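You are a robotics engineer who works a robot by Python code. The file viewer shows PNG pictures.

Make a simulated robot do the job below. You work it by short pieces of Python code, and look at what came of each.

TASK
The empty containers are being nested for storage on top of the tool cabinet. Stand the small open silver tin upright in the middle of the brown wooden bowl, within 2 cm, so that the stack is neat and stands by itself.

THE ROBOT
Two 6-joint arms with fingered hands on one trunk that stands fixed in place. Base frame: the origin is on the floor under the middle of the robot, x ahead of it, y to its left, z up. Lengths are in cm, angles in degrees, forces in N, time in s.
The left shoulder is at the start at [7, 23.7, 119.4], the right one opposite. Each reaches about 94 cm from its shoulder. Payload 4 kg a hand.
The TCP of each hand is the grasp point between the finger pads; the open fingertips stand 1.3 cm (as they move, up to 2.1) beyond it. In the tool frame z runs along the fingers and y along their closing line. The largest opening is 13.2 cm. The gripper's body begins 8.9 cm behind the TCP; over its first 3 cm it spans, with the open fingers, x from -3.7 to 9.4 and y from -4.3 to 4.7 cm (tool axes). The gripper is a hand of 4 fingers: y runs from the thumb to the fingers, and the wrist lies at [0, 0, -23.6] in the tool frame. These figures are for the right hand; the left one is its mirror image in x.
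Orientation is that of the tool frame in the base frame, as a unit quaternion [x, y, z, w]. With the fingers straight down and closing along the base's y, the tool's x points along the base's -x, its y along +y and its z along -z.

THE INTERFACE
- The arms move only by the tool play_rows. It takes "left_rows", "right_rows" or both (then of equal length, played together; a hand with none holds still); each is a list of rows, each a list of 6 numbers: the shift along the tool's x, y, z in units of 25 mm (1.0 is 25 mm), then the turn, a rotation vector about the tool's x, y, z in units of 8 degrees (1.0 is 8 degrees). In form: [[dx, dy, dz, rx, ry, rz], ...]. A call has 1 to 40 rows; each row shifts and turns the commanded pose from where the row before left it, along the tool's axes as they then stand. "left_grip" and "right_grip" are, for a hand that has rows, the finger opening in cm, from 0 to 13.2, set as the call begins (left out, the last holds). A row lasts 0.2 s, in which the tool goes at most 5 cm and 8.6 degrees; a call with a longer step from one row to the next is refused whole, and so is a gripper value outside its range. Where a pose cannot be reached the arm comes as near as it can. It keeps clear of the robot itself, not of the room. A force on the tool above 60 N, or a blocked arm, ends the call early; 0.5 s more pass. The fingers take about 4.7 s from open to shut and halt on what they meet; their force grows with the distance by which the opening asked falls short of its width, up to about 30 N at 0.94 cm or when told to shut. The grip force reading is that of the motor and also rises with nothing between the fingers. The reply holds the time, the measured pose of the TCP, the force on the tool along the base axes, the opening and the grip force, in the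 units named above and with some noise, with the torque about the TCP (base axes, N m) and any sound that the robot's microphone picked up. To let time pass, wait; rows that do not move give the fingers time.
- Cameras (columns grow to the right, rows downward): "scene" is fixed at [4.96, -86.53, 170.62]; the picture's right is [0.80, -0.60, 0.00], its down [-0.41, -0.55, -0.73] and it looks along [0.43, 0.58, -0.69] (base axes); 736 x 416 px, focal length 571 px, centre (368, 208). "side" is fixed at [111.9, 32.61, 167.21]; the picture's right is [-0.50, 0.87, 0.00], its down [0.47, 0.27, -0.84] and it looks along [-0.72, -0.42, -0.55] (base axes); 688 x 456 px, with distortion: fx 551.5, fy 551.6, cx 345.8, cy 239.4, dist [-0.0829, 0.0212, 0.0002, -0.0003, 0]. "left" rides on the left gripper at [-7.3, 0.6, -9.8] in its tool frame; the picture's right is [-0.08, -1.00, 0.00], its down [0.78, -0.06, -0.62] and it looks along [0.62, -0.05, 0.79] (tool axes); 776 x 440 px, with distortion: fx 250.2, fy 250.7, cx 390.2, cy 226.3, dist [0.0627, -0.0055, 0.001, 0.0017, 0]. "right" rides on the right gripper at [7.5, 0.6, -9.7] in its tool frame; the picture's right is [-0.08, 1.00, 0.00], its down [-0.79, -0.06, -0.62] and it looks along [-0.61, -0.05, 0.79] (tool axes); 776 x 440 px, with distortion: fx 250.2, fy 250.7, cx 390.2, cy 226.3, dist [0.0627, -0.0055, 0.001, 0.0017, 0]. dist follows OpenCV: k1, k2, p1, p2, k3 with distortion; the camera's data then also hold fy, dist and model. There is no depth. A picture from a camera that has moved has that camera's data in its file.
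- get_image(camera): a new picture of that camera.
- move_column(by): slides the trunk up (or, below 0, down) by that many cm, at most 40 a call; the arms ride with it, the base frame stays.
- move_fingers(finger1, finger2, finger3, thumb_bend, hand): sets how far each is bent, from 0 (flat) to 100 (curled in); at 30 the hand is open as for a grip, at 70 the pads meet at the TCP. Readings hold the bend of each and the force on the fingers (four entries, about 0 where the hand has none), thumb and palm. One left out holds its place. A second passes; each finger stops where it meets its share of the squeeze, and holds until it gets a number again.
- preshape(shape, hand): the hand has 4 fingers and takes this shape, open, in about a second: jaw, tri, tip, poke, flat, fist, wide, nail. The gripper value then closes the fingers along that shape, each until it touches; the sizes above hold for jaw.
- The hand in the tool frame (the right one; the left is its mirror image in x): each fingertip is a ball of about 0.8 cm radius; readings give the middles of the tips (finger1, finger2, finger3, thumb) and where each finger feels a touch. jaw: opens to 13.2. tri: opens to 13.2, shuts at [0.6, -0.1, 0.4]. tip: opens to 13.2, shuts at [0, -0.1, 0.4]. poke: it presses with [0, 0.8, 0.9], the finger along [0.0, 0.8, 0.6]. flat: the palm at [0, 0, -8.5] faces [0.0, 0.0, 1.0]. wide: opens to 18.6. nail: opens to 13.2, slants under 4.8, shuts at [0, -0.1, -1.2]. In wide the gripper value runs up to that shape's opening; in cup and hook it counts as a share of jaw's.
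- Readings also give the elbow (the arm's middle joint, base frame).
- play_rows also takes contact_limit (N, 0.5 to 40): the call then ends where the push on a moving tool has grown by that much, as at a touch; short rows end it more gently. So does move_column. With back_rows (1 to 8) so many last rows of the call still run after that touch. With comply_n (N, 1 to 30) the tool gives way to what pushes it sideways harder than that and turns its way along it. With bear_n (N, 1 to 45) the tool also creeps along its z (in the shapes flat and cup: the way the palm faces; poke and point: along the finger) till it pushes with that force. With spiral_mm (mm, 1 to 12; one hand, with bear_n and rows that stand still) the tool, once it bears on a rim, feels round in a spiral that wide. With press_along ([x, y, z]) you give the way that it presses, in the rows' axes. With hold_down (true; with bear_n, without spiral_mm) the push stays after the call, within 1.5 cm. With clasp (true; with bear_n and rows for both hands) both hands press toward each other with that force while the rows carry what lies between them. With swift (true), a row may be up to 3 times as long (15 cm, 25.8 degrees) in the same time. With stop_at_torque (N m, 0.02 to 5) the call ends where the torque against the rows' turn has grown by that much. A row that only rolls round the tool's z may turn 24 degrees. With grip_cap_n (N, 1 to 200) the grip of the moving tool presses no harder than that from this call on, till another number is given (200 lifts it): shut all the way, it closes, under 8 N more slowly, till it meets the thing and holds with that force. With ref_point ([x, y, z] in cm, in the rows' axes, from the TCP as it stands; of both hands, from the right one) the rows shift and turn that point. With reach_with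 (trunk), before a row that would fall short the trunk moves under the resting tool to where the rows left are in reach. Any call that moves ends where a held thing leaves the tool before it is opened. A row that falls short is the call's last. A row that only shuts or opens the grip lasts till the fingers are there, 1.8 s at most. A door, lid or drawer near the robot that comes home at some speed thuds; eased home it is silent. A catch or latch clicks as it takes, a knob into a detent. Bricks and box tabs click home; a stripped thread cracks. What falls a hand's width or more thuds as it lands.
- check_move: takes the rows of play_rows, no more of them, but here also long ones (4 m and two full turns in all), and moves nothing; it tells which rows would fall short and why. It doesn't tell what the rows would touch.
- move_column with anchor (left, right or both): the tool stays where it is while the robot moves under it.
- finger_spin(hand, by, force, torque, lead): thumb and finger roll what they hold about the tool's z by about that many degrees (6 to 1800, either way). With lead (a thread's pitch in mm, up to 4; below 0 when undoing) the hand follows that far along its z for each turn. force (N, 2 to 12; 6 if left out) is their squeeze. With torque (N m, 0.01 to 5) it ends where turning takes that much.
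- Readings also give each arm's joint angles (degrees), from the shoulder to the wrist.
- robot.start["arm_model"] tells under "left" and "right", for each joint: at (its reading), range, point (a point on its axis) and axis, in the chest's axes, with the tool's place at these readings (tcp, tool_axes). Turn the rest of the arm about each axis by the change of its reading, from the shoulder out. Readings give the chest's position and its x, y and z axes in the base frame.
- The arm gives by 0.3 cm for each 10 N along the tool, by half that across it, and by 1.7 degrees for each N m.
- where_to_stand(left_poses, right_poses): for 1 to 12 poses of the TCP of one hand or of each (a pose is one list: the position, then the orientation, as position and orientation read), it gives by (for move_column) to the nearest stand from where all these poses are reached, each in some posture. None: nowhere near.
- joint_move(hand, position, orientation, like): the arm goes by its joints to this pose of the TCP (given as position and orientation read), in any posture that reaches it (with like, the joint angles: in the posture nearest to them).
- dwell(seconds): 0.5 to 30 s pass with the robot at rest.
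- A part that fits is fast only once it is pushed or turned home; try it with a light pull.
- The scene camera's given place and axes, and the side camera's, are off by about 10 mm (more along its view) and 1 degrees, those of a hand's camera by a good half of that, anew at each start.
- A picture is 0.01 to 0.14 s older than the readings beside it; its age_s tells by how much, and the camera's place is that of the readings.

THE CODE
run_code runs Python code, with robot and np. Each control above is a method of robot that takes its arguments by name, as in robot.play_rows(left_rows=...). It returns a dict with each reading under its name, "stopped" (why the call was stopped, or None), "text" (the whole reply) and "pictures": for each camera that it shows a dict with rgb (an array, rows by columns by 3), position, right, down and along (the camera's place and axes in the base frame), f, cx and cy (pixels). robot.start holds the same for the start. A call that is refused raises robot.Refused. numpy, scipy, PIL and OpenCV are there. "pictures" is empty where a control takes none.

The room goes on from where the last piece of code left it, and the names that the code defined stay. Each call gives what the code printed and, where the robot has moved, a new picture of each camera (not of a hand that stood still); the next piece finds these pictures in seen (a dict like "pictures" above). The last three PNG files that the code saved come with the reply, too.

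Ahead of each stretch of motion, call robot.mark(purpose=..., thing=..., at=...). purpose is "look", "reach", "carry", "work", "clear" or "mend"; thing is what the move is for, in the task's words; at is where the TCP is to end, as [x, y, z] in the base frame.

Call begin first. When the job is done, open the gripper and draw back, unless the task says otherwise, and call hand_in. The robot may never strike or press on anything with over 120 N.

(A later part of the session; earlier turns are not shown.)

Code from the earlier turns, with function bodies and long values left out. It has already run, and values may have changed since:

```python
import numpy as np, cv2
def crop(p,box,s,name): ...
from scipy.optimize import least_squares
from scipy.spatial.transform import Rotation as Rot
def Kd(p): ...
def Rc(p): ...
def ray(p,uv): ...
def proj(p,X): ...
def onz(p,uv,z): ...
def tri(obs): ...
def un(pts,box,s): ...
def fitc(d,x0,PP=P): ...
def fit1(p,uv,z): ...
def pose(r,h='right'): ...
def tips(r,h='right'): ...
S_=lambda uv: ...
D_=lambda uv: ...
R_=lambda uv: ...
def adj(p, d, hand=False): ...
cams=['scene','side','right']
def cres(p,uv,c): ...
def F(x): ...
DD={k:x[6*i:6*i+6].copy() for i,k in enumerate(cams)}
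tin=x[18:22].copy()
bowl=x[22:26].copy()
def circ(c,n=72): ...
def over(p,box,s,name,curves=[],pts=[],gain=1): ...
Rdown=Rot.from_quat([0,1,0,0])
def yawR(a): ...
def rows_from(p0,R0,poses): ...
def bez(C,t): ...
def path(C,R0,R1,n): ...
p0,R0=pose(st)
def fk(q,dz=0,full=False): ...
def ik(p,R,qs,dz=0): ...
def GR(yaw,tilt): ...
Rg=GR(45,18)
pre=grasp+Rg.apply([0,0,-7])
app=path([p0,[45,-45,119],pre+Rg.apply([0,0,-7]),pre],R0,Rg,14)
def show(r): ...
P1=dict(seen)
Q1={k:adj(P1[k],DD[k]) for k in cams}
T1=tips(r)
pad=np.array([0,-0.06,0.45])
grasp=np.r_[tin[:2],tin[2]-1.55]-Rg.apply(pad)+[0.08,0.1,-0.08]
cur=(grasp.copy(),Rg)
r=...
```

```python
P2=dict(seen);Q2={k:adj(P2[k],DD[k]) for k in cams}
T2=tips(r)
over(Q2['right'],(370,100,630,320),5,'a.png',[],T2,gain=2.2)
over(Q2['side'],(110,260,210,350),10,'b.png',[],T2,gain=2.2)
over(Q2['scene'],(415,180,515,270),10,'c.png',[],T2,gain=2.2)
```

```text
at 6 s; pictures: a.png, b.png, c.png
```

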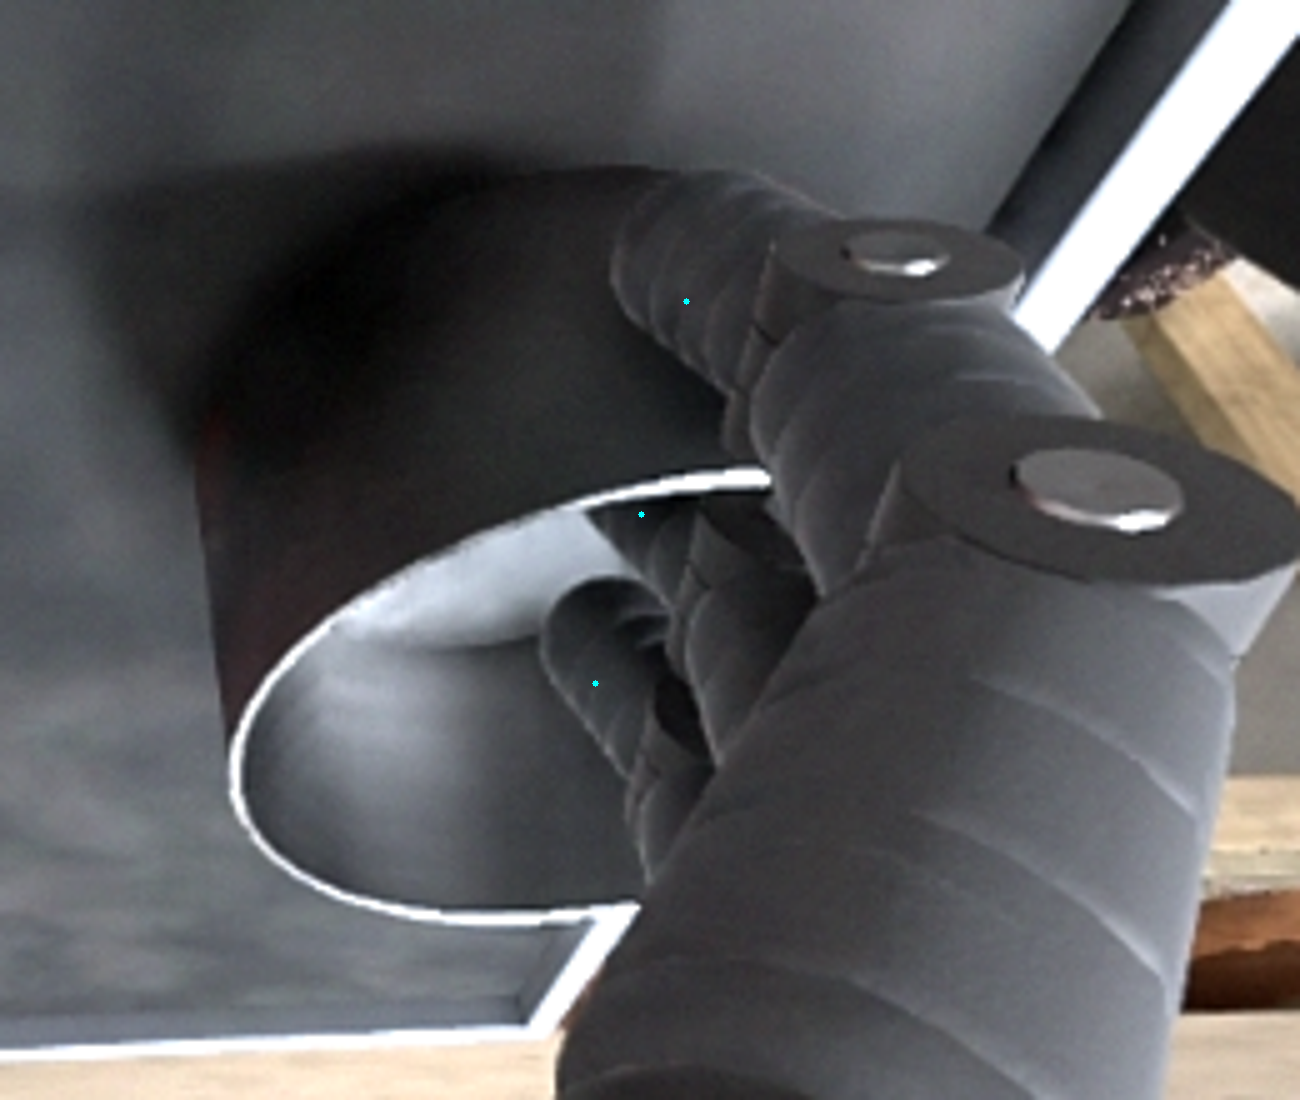

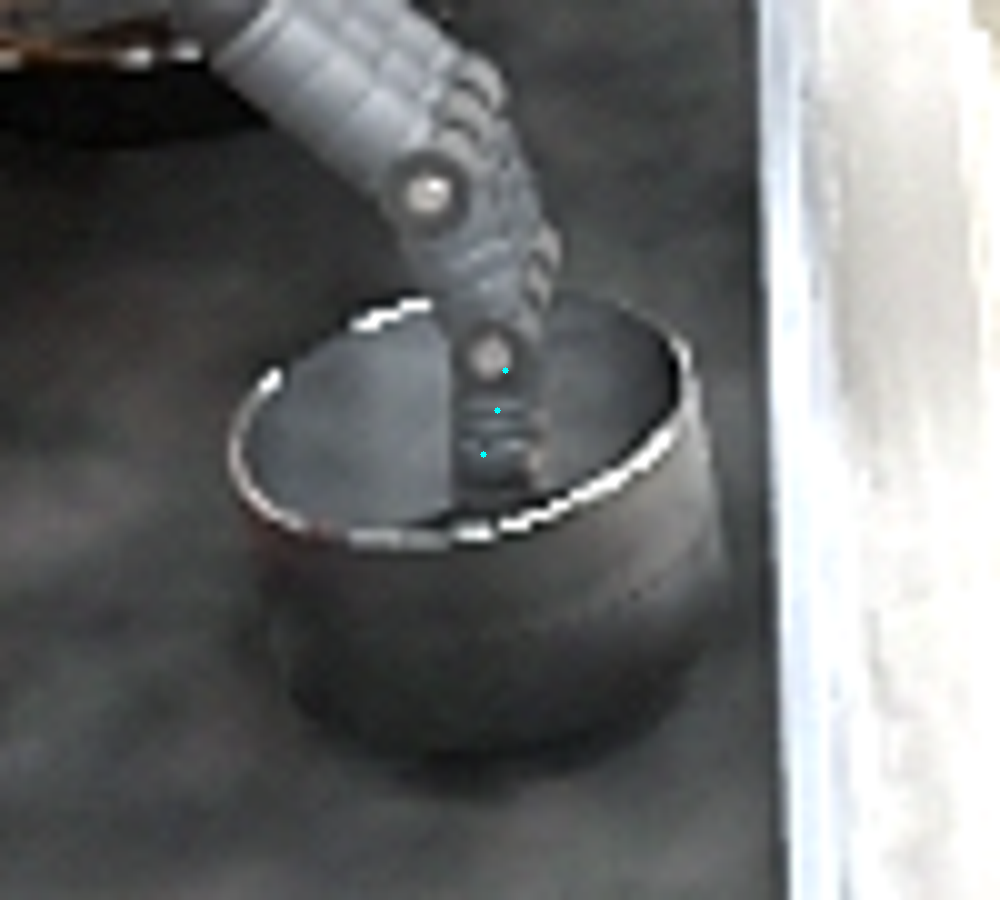

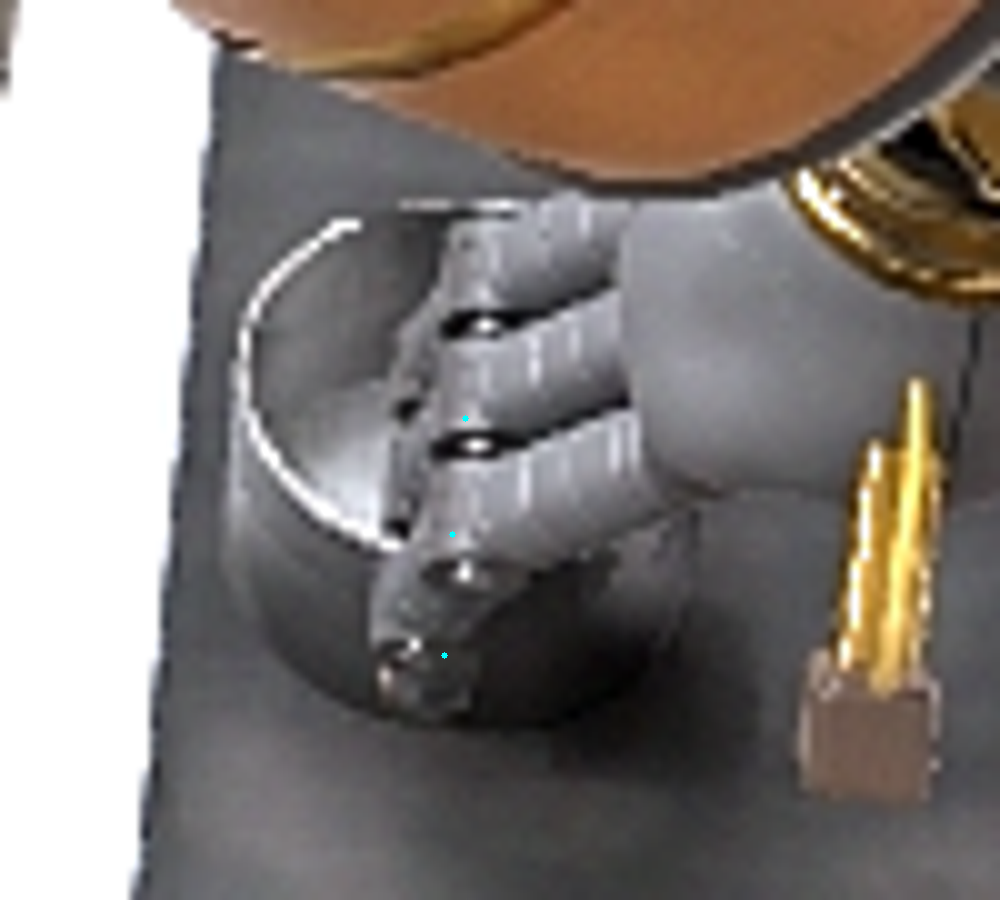

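```python
def circ3(c,n,rad,N=360,off=0):
    n=np.array(n,float);n/=np.linalg.norm(n);u=np.cross([0,1,0],n);u/=np.linalg.norm(u);v=np.cross(n,u)
    a=np.linspace(0,2*np.pi,N,endpoint=False);return np.array(c)+off*n+rad*(np.outer(np.cos(a),u)+np.outer(np.sin(a),v))
def dcurve(p,C,uv):
    U=proj(p,C);o=[]
    for w in uv:
        i=np.argmin(np.linalg.norm(U-w,axis=1));t=U[(i+1)%len(U)]-U[i-1];t/=np.linalg.norm(t);e=U[i]-w;o.append(e[0]*t[1]-e[1]*t[0])
    return o
def fit3(QQ,d,c0,rad):
    def f(x):
        C=circ3(x[:3],[x[3],x[4],1],rad);return np.concatenate([dcurve(QQ[k],C,d[k]) for k in d])
    s=least_squares(f,[*c0,0,0]);print('centre',s.x[:3].round(2),'lean deg',np.degrees(np.arctan(s.x[3:])).round(1),'rms',np.std(s.fun).round(2));return s.x
d2={'right':un([(760,476),(660,485),(560,508),(440,553),(330,621),(265,690),(235,770),(260,840),(330,890),(430,915),(540,917),(620,912)],(370,100),5),
'side':un([(233,450),(268,382),(370,321),(420,305),(630,310),(685,355),(665,440),(600,485),(520,523),(470,534),(380,540),(295,523),(250,490)],(110,260),10),
'scene':un([(500,208),(420,205),(345,226),(280,275),(243,350),(250,430),(300,495),(390,545)],(415,180),10)}
x2=fit3(Q2,d2,[60,-38.5,101],4.13)
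n2=np.r_[x2[3:],1];n2/=np.linalg.norm(n2);print('base',x2[:3]-4.9*n2)
print(Rg.inv().apply(x2[:3]-pose(r)[0]))
```

```text
centre [ 59.93 -38.72 101.1 ] lean deg [-4.2 -3.5] rms 0.34
base [ 60.28453032 -38.41808825  96.22040134]
[-2.53321676  6.16841473 -0.46849094]
at 6 s; pictures: none, as the robot has not moved
```

```python
P3={}
for k in cams:
    g=robot.get_image(camera=k);P3[k]=g['pictures'][k]
print(g['text'])
Q3={k:adj(P3[k],DD[k]) for k in cams}
C=circ3(x2[:3],n2,4.13,90)
over(Q3['right'],(370,100,630,320),5,'a.png',[C],T2,gain=2.2)
over(Q3['side'],(110,260,210,350),10,'b.png',[C],T2,gain=2.2)
over(Q3['scene'],(415,180,575,410),5,'c.png',[C,circ(bowl)],T2,gain=2.2)
```

```text
taken
at 6 s; pictures: a.png, b.png, c.png
```

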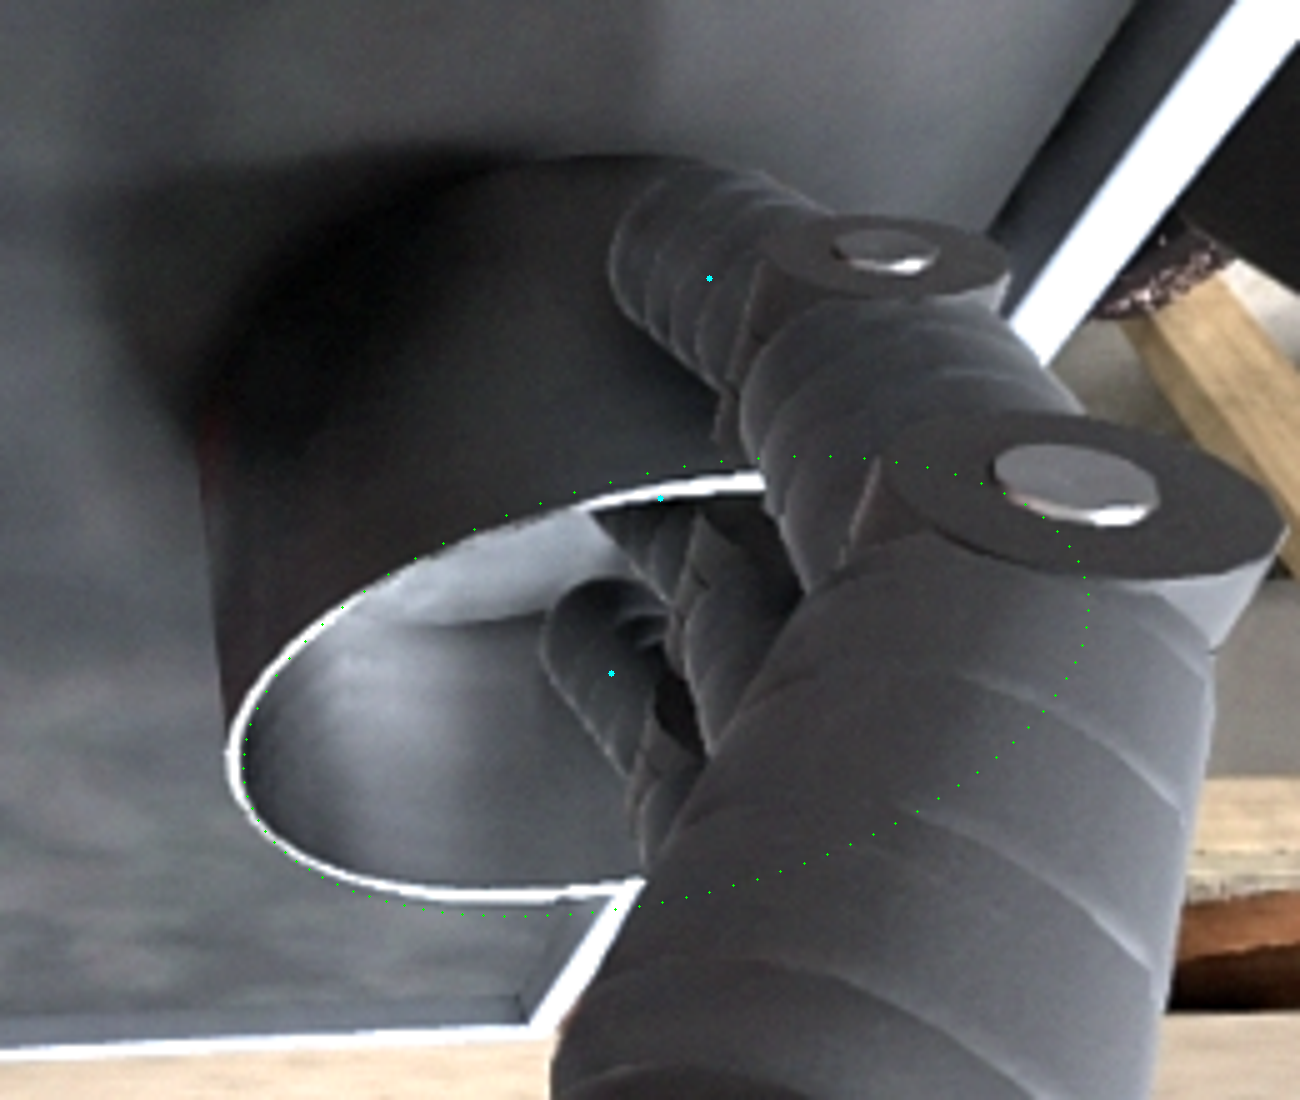

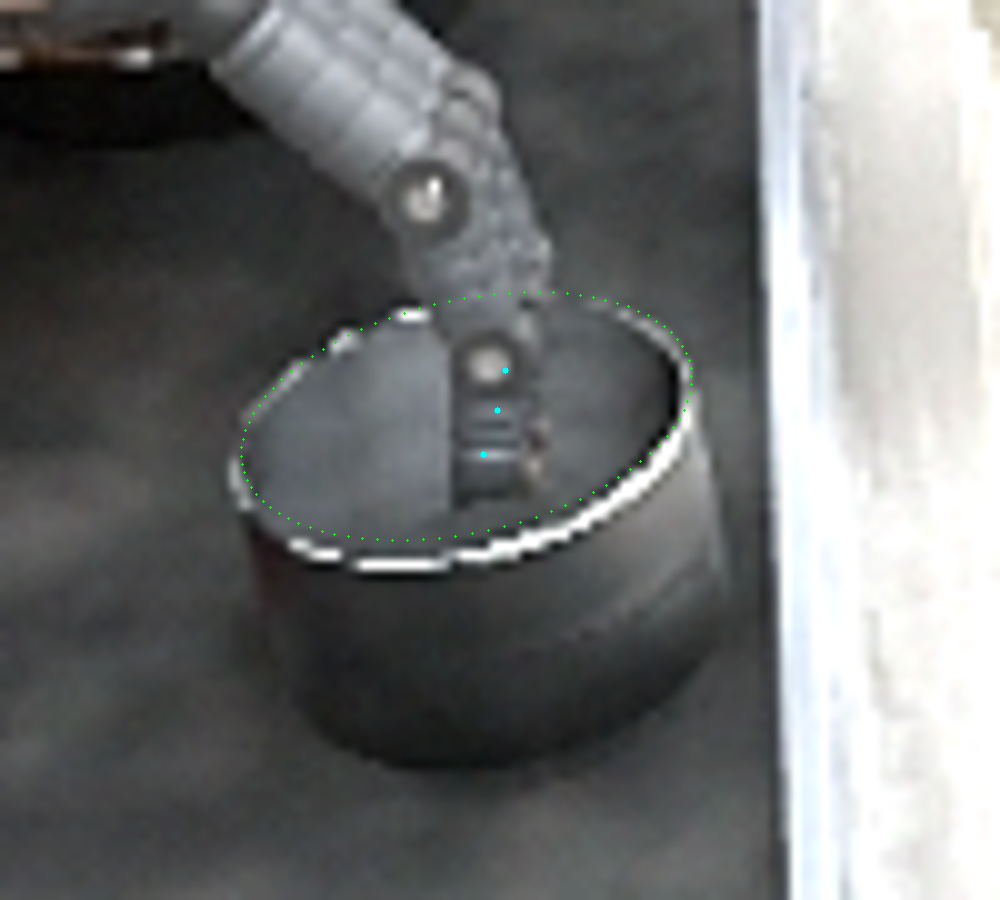

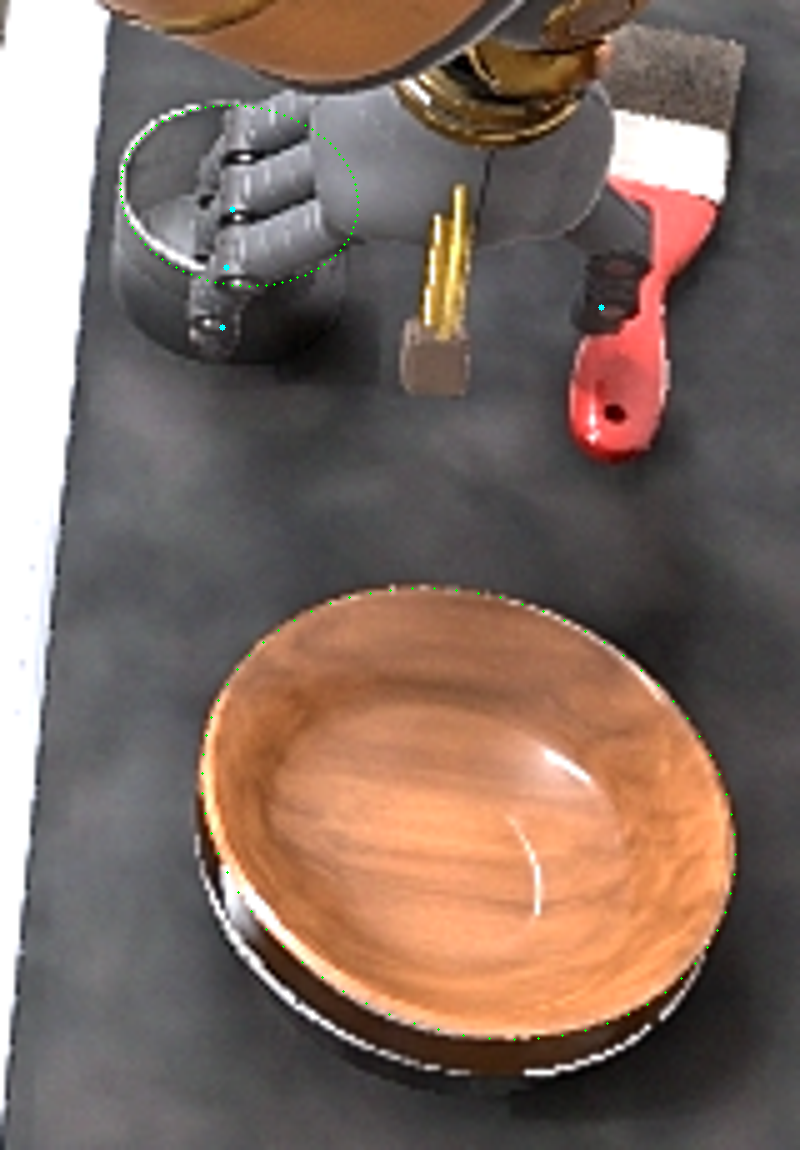

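```python
for tilt in (21,22,23,24,25):
  for yaw in (45,55,65):
    o=[]
    for p,qs in (([60.1,-38.55,99.8],[-40,146,0,80,-20,50,30]),([60.1,-38.55,105],[-40,146,0,80,-20,50,30])):
        q,e=ik(p,GR(yaw,tilt),qs);o.append((round(q[1],1),round(q[5]),round(q[6]),round(e,1)))
    q,e=ik([47.9,-61,101.5],GR(yaw+20,tilt),[-14,121,0,83,-58,79,30]);o.append((round(q[1],1),round(q[5]),round(q[6]),round(e,1)))
    print(tilt,yaw,np.array(o).tolist())
up=cur[0]+np.array([-0.5,-0.5,4.8])
robot.mark(purpose='mend',thing='small open silver tin',at=[float(v) for v in up])
r=robot.play_rows(right_rows=rows_from(*cur,path([cur[0],up],Rg,Rg,7)))
cur=(up.copy(),Rg);show(r)
```

```text
21 45 [[144.0, 37.0, 33.0, 0.0], [144.8, 43.0, 35.0, 0.0], [104.3, 78.0, 9.0, 0.0]]
21 55 [[144.5, 42.0, 19.0, 0.0], [145.2, 48.0, 22.0, 0.0], [110.6, 78.0, -6.0, 0.0]]
21 65 [[145.4, 47.0, 7.0, 0.0], [146.1, 53.0, 9.0, 0.0], [115.3, 79.0, -19.0, 0.0]]
22 45 [[143.2, 36.0, 32.0, 0.0], [144.0, 42.0, 34.0, 0.0], [103.8, 78.0, 8.0, 0.0]]
22 55 [[143.7, 41.0, 18.0, 0.0], [144.5, 47.0, 21.0, 0.0], [110.5, 78.0, -7.0, 0.0]]
22 65 [[144.8, 47.0, 6.0, 0.0], [145.5, 53.0, 9.0, 0.0], [115.4, 80.0, -20.0, 0.0]]
23 45 [[142.4, 36.0, 31.0, 0.0], [143.2, 42.0, 34.0, 0.0], [103.3, 78.0, 8.0, 0.0]]
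23 55 [[143.0, 41.0, 17.0, 0.0], [143.8, 47.0, 20.0, 0.0], [110.4, 78.0, -8.0, 0.0]]
23 65 [[144.2, 47.0, 5.0, 0.0], [144.9, 52.0, 8.0, 0.0], [115.5, 80.0, -21.0, 0.0]]
24 45 [[141.6, 35.0, 30.0, 0.0], [142.4, 41.0, 33.0, 0.0], [102.9, 79.0, 7.0, 0.0]]
24 55 [[142.3, 41.0, 16.0, 0.0], [143.1, 47.0, 20.0, 0.0], [110.3, 79.0, -8.0, 0.0]]
24 65 [[143.6, 47.0, 4.0, 0.0], [144.3, 52.0, 7.0, 0.0], [115.6, 81.0, -22.0, 0.0]]
25 45 [[140.7, 34.0, 30.0, 0.0], [141.6, 41.0, 33.0, 0.0], [102.5, 79.0, 6.0, 0.0]]
25 55 [[141.6, 40.0, 15.0, 0.0], [142.3, 46.0, 19.0, 0.0], [110.3, 79.0, -9.0, 0.0]]
25 65 [[143.0, 47.0, 3.0, 0.0], [143.6, 52.0, 6.0, 0.0], [115.7, 81.0, -23.0, 0.0]]
stopped None
time: 8.2
right_position: [62.28, -45.03, 104.49]
right_orientation: [-0.377, 0.913, 0.059, 0.144]
right_contact_force: [0.0, 0.2, -0.3]
right_torque: [0.0, 0.01, 0.04]
right_gripper_width: 10.95
right_grip_force: 0.1
right_shape: jaw
right_bend: [37.0, 37.0, 37.0, 37.0]
right_finger forces: [0.0, 0.0, 0.0, 0.0, 0.1, 0.1]
right_fingertips: [[2.29, 6.34, 0.5], [0.0, 6.29, 0.61], [-2.35, 6.29, 0.47], [-0.02, -6.48, 0.42]]
right_joint angles: [-35.1, 142.9, 0.0, 81.5, -16.4, 51.5, 29.6]
right_elbow: [26.04, -45.44, 140.86]
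right joints allow a turn about the tool's z of: [140.0, -200.0]
trunk travel left (down, up): [-67.7, 26.3]
chest position: [0.12, -0.0, 119.47]
chest axes: [[1.0, 0.0011, -0.0015], [-0.0011, 1.0, 0.0002], [0.0015, -0.0002, 1.0]]
err [-0.   -0.06  0.05] [-0.1   0.03 -0.13]
[[ 56.37 -41.97 103.3 ]
 [ 57.98 -40.44 103.9 ]
 [ 59.53 -38.89 104.76]
 [ 66.96 -49.52 104.1 ]]
at 8 s; pictures: scene, right, side
```

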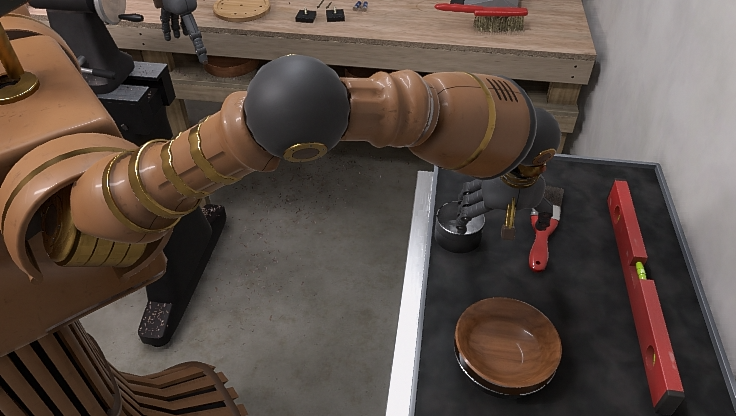

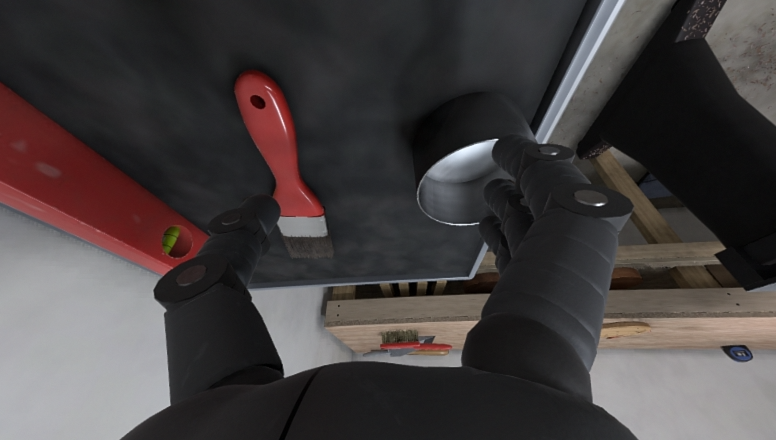

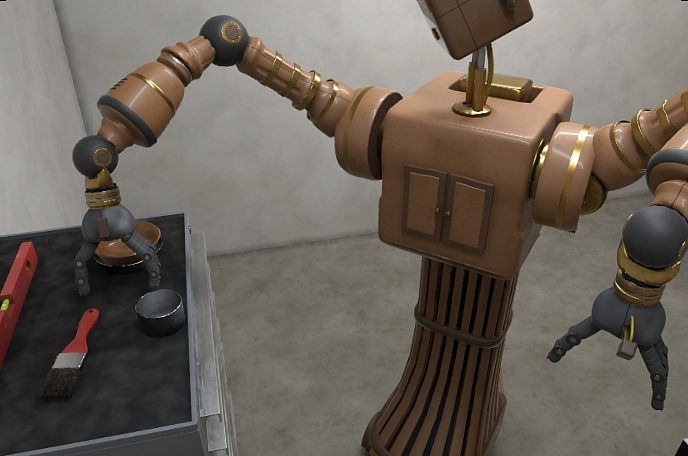

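```python
def fresh():
    PP={k:robot.get_image(camera=k)['pictures'][k] for k in cams}
    return {k:adj(PP[k],DD[k]) for k in cams}
Q4=fresh();T4=tips(r)
C=circ([60.2,-38.45,100.8,4.13])
over(Q4['right'],(380,70,580,250),6,'a.png',[C],T4,gain=2)
over(Q4['side'],(110,260,210,350),10,'b.png',[C],T4,gain=2.2)
over(Q4['scene'],(415,180,515,270),10,'c.png',[C],T4,gain=2.2)
```

```text
at 8 s; pictures: a.png, b.png, c.png
```

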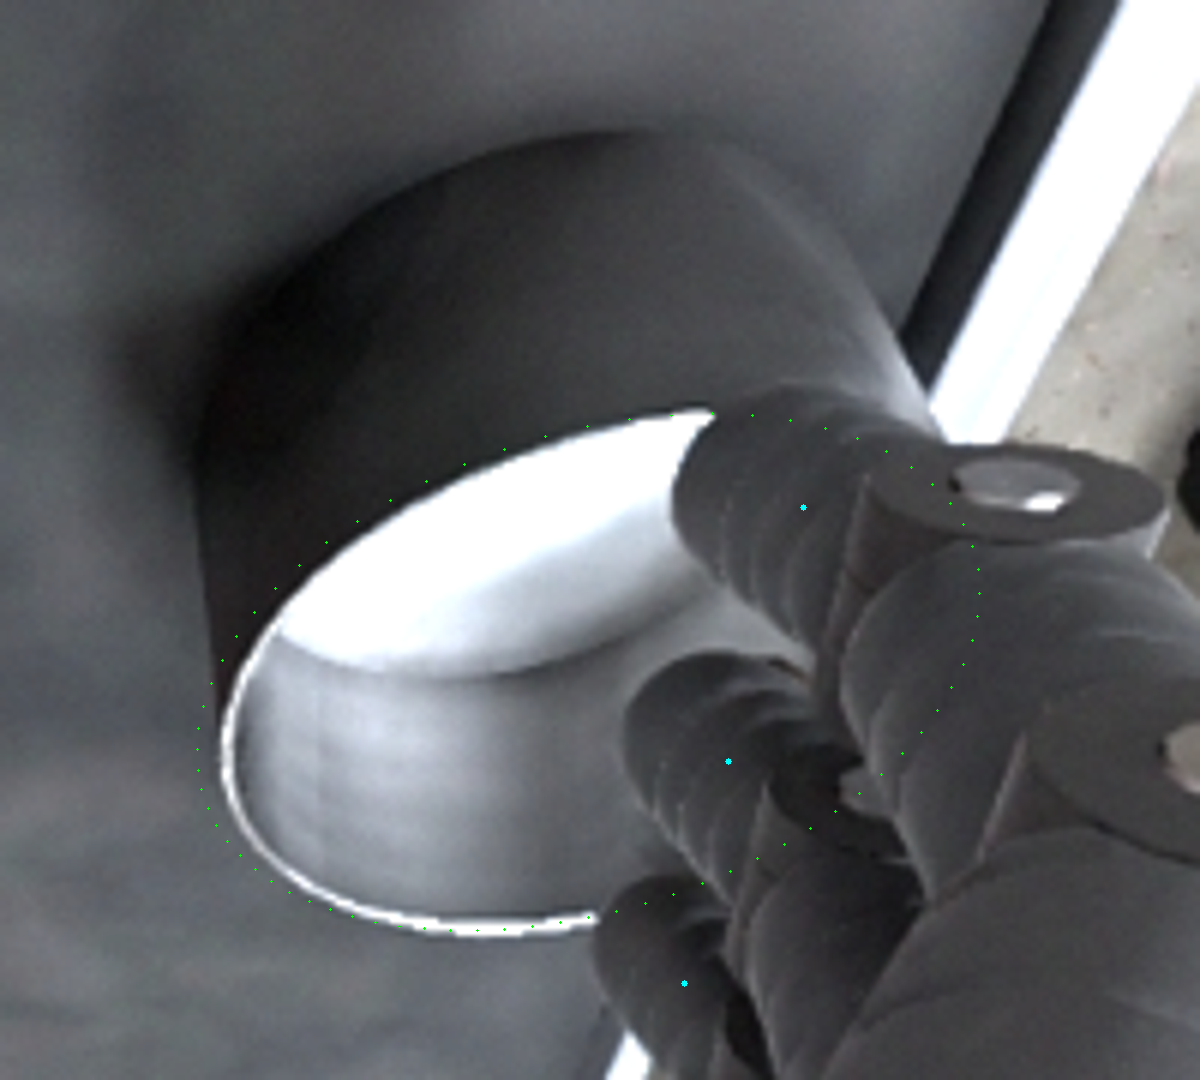

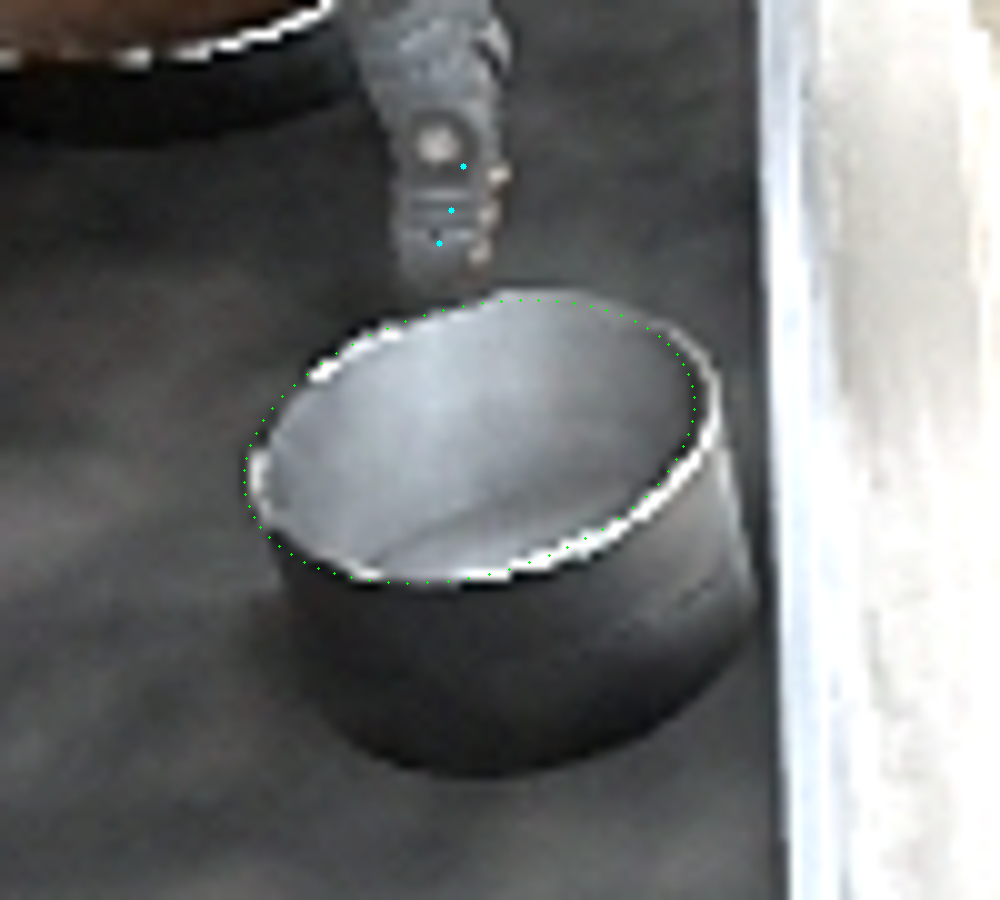

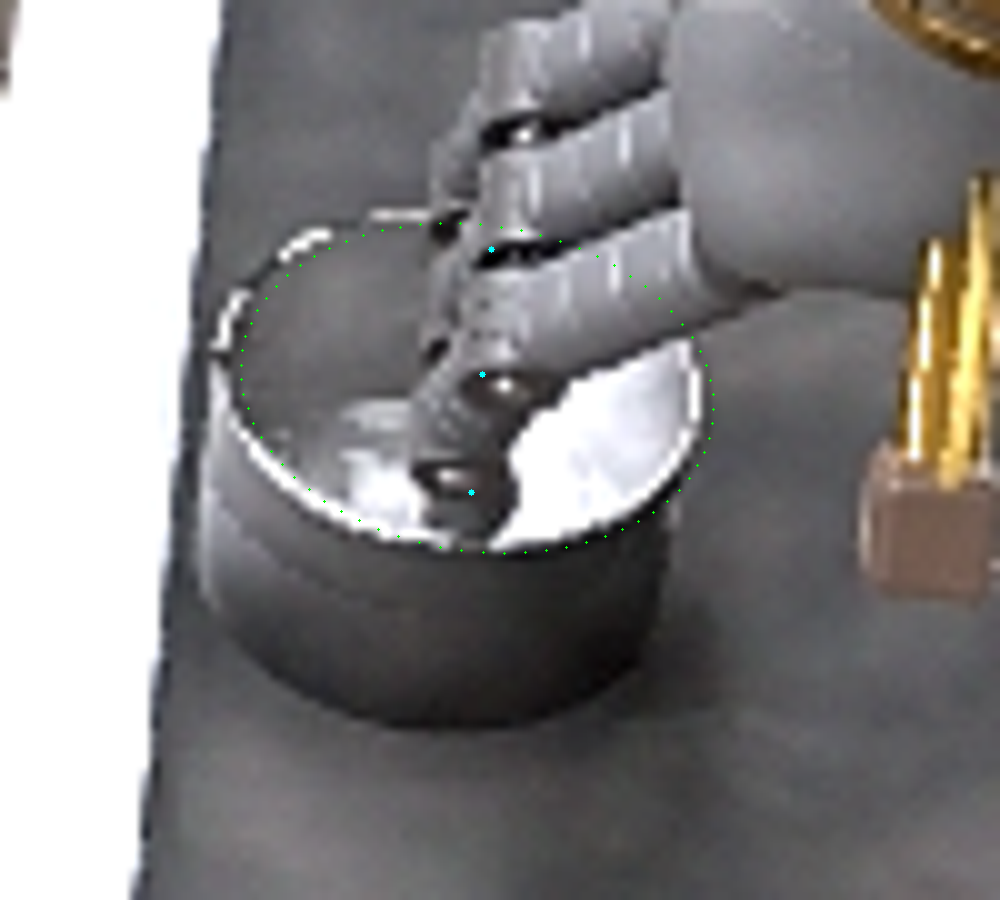

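```python
d4={'right':un([(700,414),(600,434),(480,474),(370,537),(280,622),(235,705),(228,770),(255,842),(320,895),(400,921),(490,930),(590,918)],(380,70),6),
'side':un([(259,470),(322,371),(385,335),(540,293),(660,322),(710,390),(690,462),(630,520),(560,557),(480,576),(370,576)],(110,260),10),
'scene':un([(405,215),(305,243),(230,315),(222,390),(270,470),(350,520),(670,470),(695,400)],(415,180),10)}
x4=fit3(Q4,d4,[60,-38.3,101],4.13)
tin2=np.r_[x4[:2],100.85,4.18]
Rg2=GR(48,22)
grasp=np.r_[tin2[:2],tin2[2]-1.45]-Rg2.apply(pad)
ps=path([cur[0],np.r_[grasp[:2]+[-0.4,-0.6],106.0],np.r_[grasp[:2]+[-0.5,-0.1],106.0],np.r_[grasp[:2]+[-0.3,-0.3],104.5],grasp],Rg,Rg2,11)
# lean early, while crossing
rv=(Rg2*Rg.inv()).as_rotvec()
ps=[(p,Rot.from_rotvec(rv*min(1,(i+1)/5))*Rg) for i,(p,R) in enumerate(ps)]
q=np.array(r['right_joint angles']);ft=np.array(r['right_fingertips']);mn=9
for p,R in ps:
    q,e=ik(p,R,q);t=p+R.apply(ft)
    cl=np.hypot(np.linalg.norm(t[:,:2]-tin2[:2],axis=1)-4.18,np.maximum(t[:,2]-100.85,0))-1;mn=min(mn,cl.min())
    print(p.round(1),q[1].round(1),cl.round(1))
rows=rows_from(*cur,ps);ck=robot.check_move(right_rows=rows)['text'];print(ck)
if 'every row is in reach' in ck and mn>0.8:
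    robot.mark(purpose='reach',thing='small open silver tin',at=[float(v) for v in grasp])
    r=robot.play_rows(right_rows=rows);cur=(grasp.copy(),Rg2);show(r)
```

```text
centre [ 59.97 -38.19 100.82] lean deg [0.  0.2] rms 0.22
[ 61.7 -43.7 104.8] 142.9 [1.8 2.6 4.1 7.4]
[ 61.  -42.3 105.1] 143.0 [2.1 2.8 3.8 6.2]
[ 60.4 -40.9 105.4] 143.0 [2.5 3.  3.9 5.2]
[ 60.  -39.9 105.5] 142.9 [2.8 3.2 4.1 4.5]
[ 59.7 -39.2 105.3] 142.7 [2.9 3.3 4.2 4. ]
[ 59.6 -38.8 104.9] 142.9 [2.8 3.  4.  3.4]
[ 59.5 -38.6 104.2] 143.0 [2.4 2.5 3.5 2.7]
[ 59.6 -38.5 103.2] 143.0 [1.9 1.8 2.7 1.9]
[ 59.7 -38.4 102. ] 143.0 [1.6 1.3 2.  1.3]
[ 59.7 -38.3 100.8] 143.1 [1.6 1.2 1.6 1.2]
[ 59.8 -38.3  99.8] 143.2 [1.6 1.2 1.5 1.2]
every row is in reach
right fingertips at the last pose, as now bent (base frame): [[53.8, -35.5, 98.6], [55.2, -33.9, 99.4], [56.6, -32.3, 100.3], [64.7, -42.5, 99.5]]
stopped None
time: 11.6
right_position: [59.71, -38.46, 100.03]
right_orientation: [-0.399, 0.897, 0.076, 0.174]
right_contact_force: [0.2, -0.2, -0.2]
right_torque: [-0.01, 0.0, 0.01]
right_gripper_width: 10.95
right_grip_force: 0.1
right_shape: jaw
right_bend: [37.0, 37.0, 37.0, 37.0]
right_finger forces: [0.0, 0.0, 0.1, 0.0, 0.0, 0.0]
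right_fingertips: [[2.29, 6.34, 0.5], [0.0, 6.29, 0.61], [-2.35, 6.29, 0.47], [-0.02, -6.48, 0.42]]
right_joint angles: [-33.9, 143.2, 0.0, 96.3, -15.2, 37.4, 28.9]
right_elbow: [25.74, -45.46, 141.29]
right joints allow a turn about the tool's z of: [140.0, -200.0]
trunk travel left (down, up): [-67.7, 26.3]
chest position: [0.05, -0.14, 119.3]
chest axes: [[1.0, -0.0019, 0.0003], [0.0019, 1.0, 0.0002], [-0.0003, -0.0002, 1.0]]
err [-0.1  -0.18  0.21] [-0.18 -0.03 -0.07]
[[ 53.71 -35.65  98.7 ]
 [ 55.19 -34.08  99.45]
 [ 56.62 -32.5  100.45]
 [ 64.64 -42.67  99.66]]
at 12 s; pictures: scene, right, side
```

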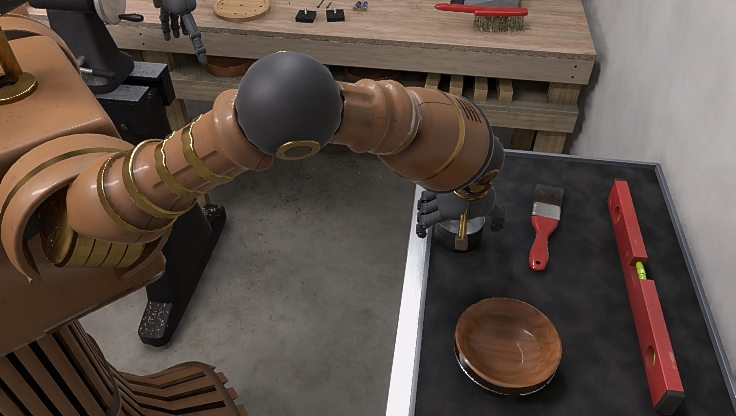

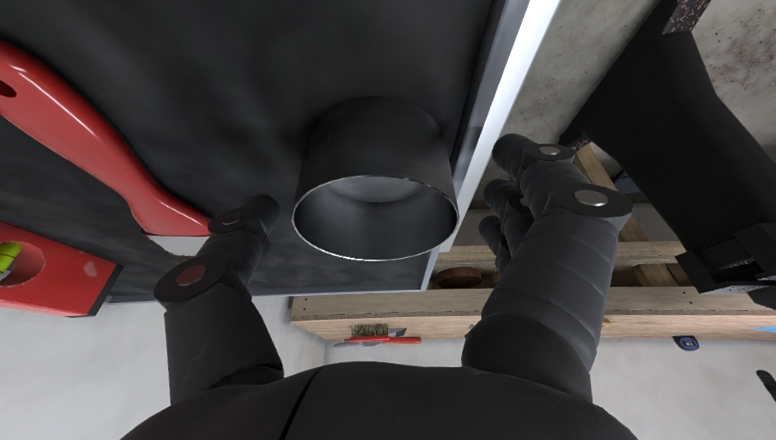

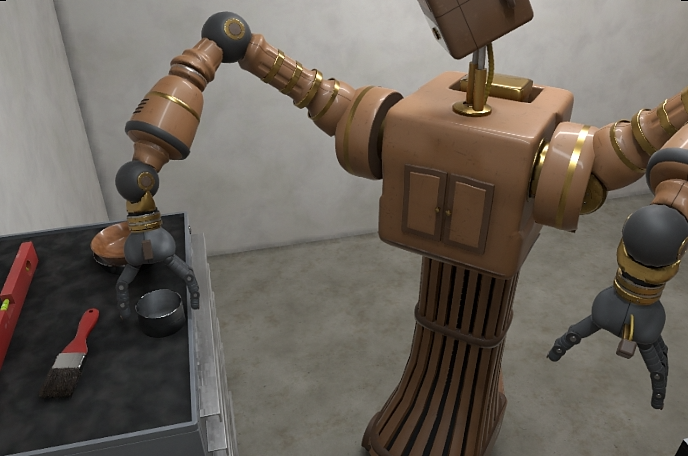

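```python
robot.mark(purpose='reach',thing='small open silver tin',at=[float(v) for v in grasp])
r=robot.play_rows(right_rows=[[0]*6],right_grip=0,grip_cap_n=9);show(r)
Q5=fresh();T5=tips(r)
C=circ([*tin2[:3],4.13])
over(Q5['right'],(230,70,560,290),4,'a.png',[C],T5,gain=2)
over(Q5['side'],(110,260,210,350),10,'b.png',[C],T5,gain=2.2)
```

```text
stopped None
time: 14.1
right_position: [59.74, -38.36, 99.91]
right_orientation: [-0.399, 0.897, 0.076, 0.174]
right_contact_force: [-0.7, -0.1, -0.1]
right_mean force: [-0.05, 0.04, 0.25]
right_torque: [0.02, 0.0, 0.0]
right_gripper_width: 7.14
right_grip_force: 8.9
right_shape: jaw
right_bend: [51.0, 48.0, 50.0, 47.0]
right_finger forces: [3.2, 3.9, 3.3, 0.1, 10.3, 0.0]
right_fingertips: [[2.3, 3.87, 0.52], [0.02, 4.53, 0.5], [-2.36, 3.98, 0.47], [-0.02, -4.9, 0.35]]
right_touch: [[1.99, 3.37, 0.64], [-0.02, 3.92, 0.56], [-1.93, 3.51, 0.4], [0.05, -4.2, 0.24]]
right_joint angles: [-33.9, 143.0, 0.0, 96.2, -15.3, 37.5, 29.1]
right_elbow: [25.4, -45.17, 141.44]
right joints allow a turn about the tool's z of: [140.0, -200.0]
trunk travel left (down, up): [-67.7, 26.3]
chest position: [0.1, 0.02, 119.37]
chest axes: [[1.0, 0.0006, 0.0], [-0.0006, 1.0, -0.0001], [0.0, 0.0001, 1.0]]
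err [-0.07 -0.08  0.09] [-0.18 -0.03 -0.07]
[[ 55.57 -37.21  98.56]
 [ 56.49 -35.2   99.43]
 [ 58.37 -33.94 100.34]
 [ 63.48 -41.53  99.6 ]]
at 14 s; pictures: scene, right, side, a.png, b.png
```

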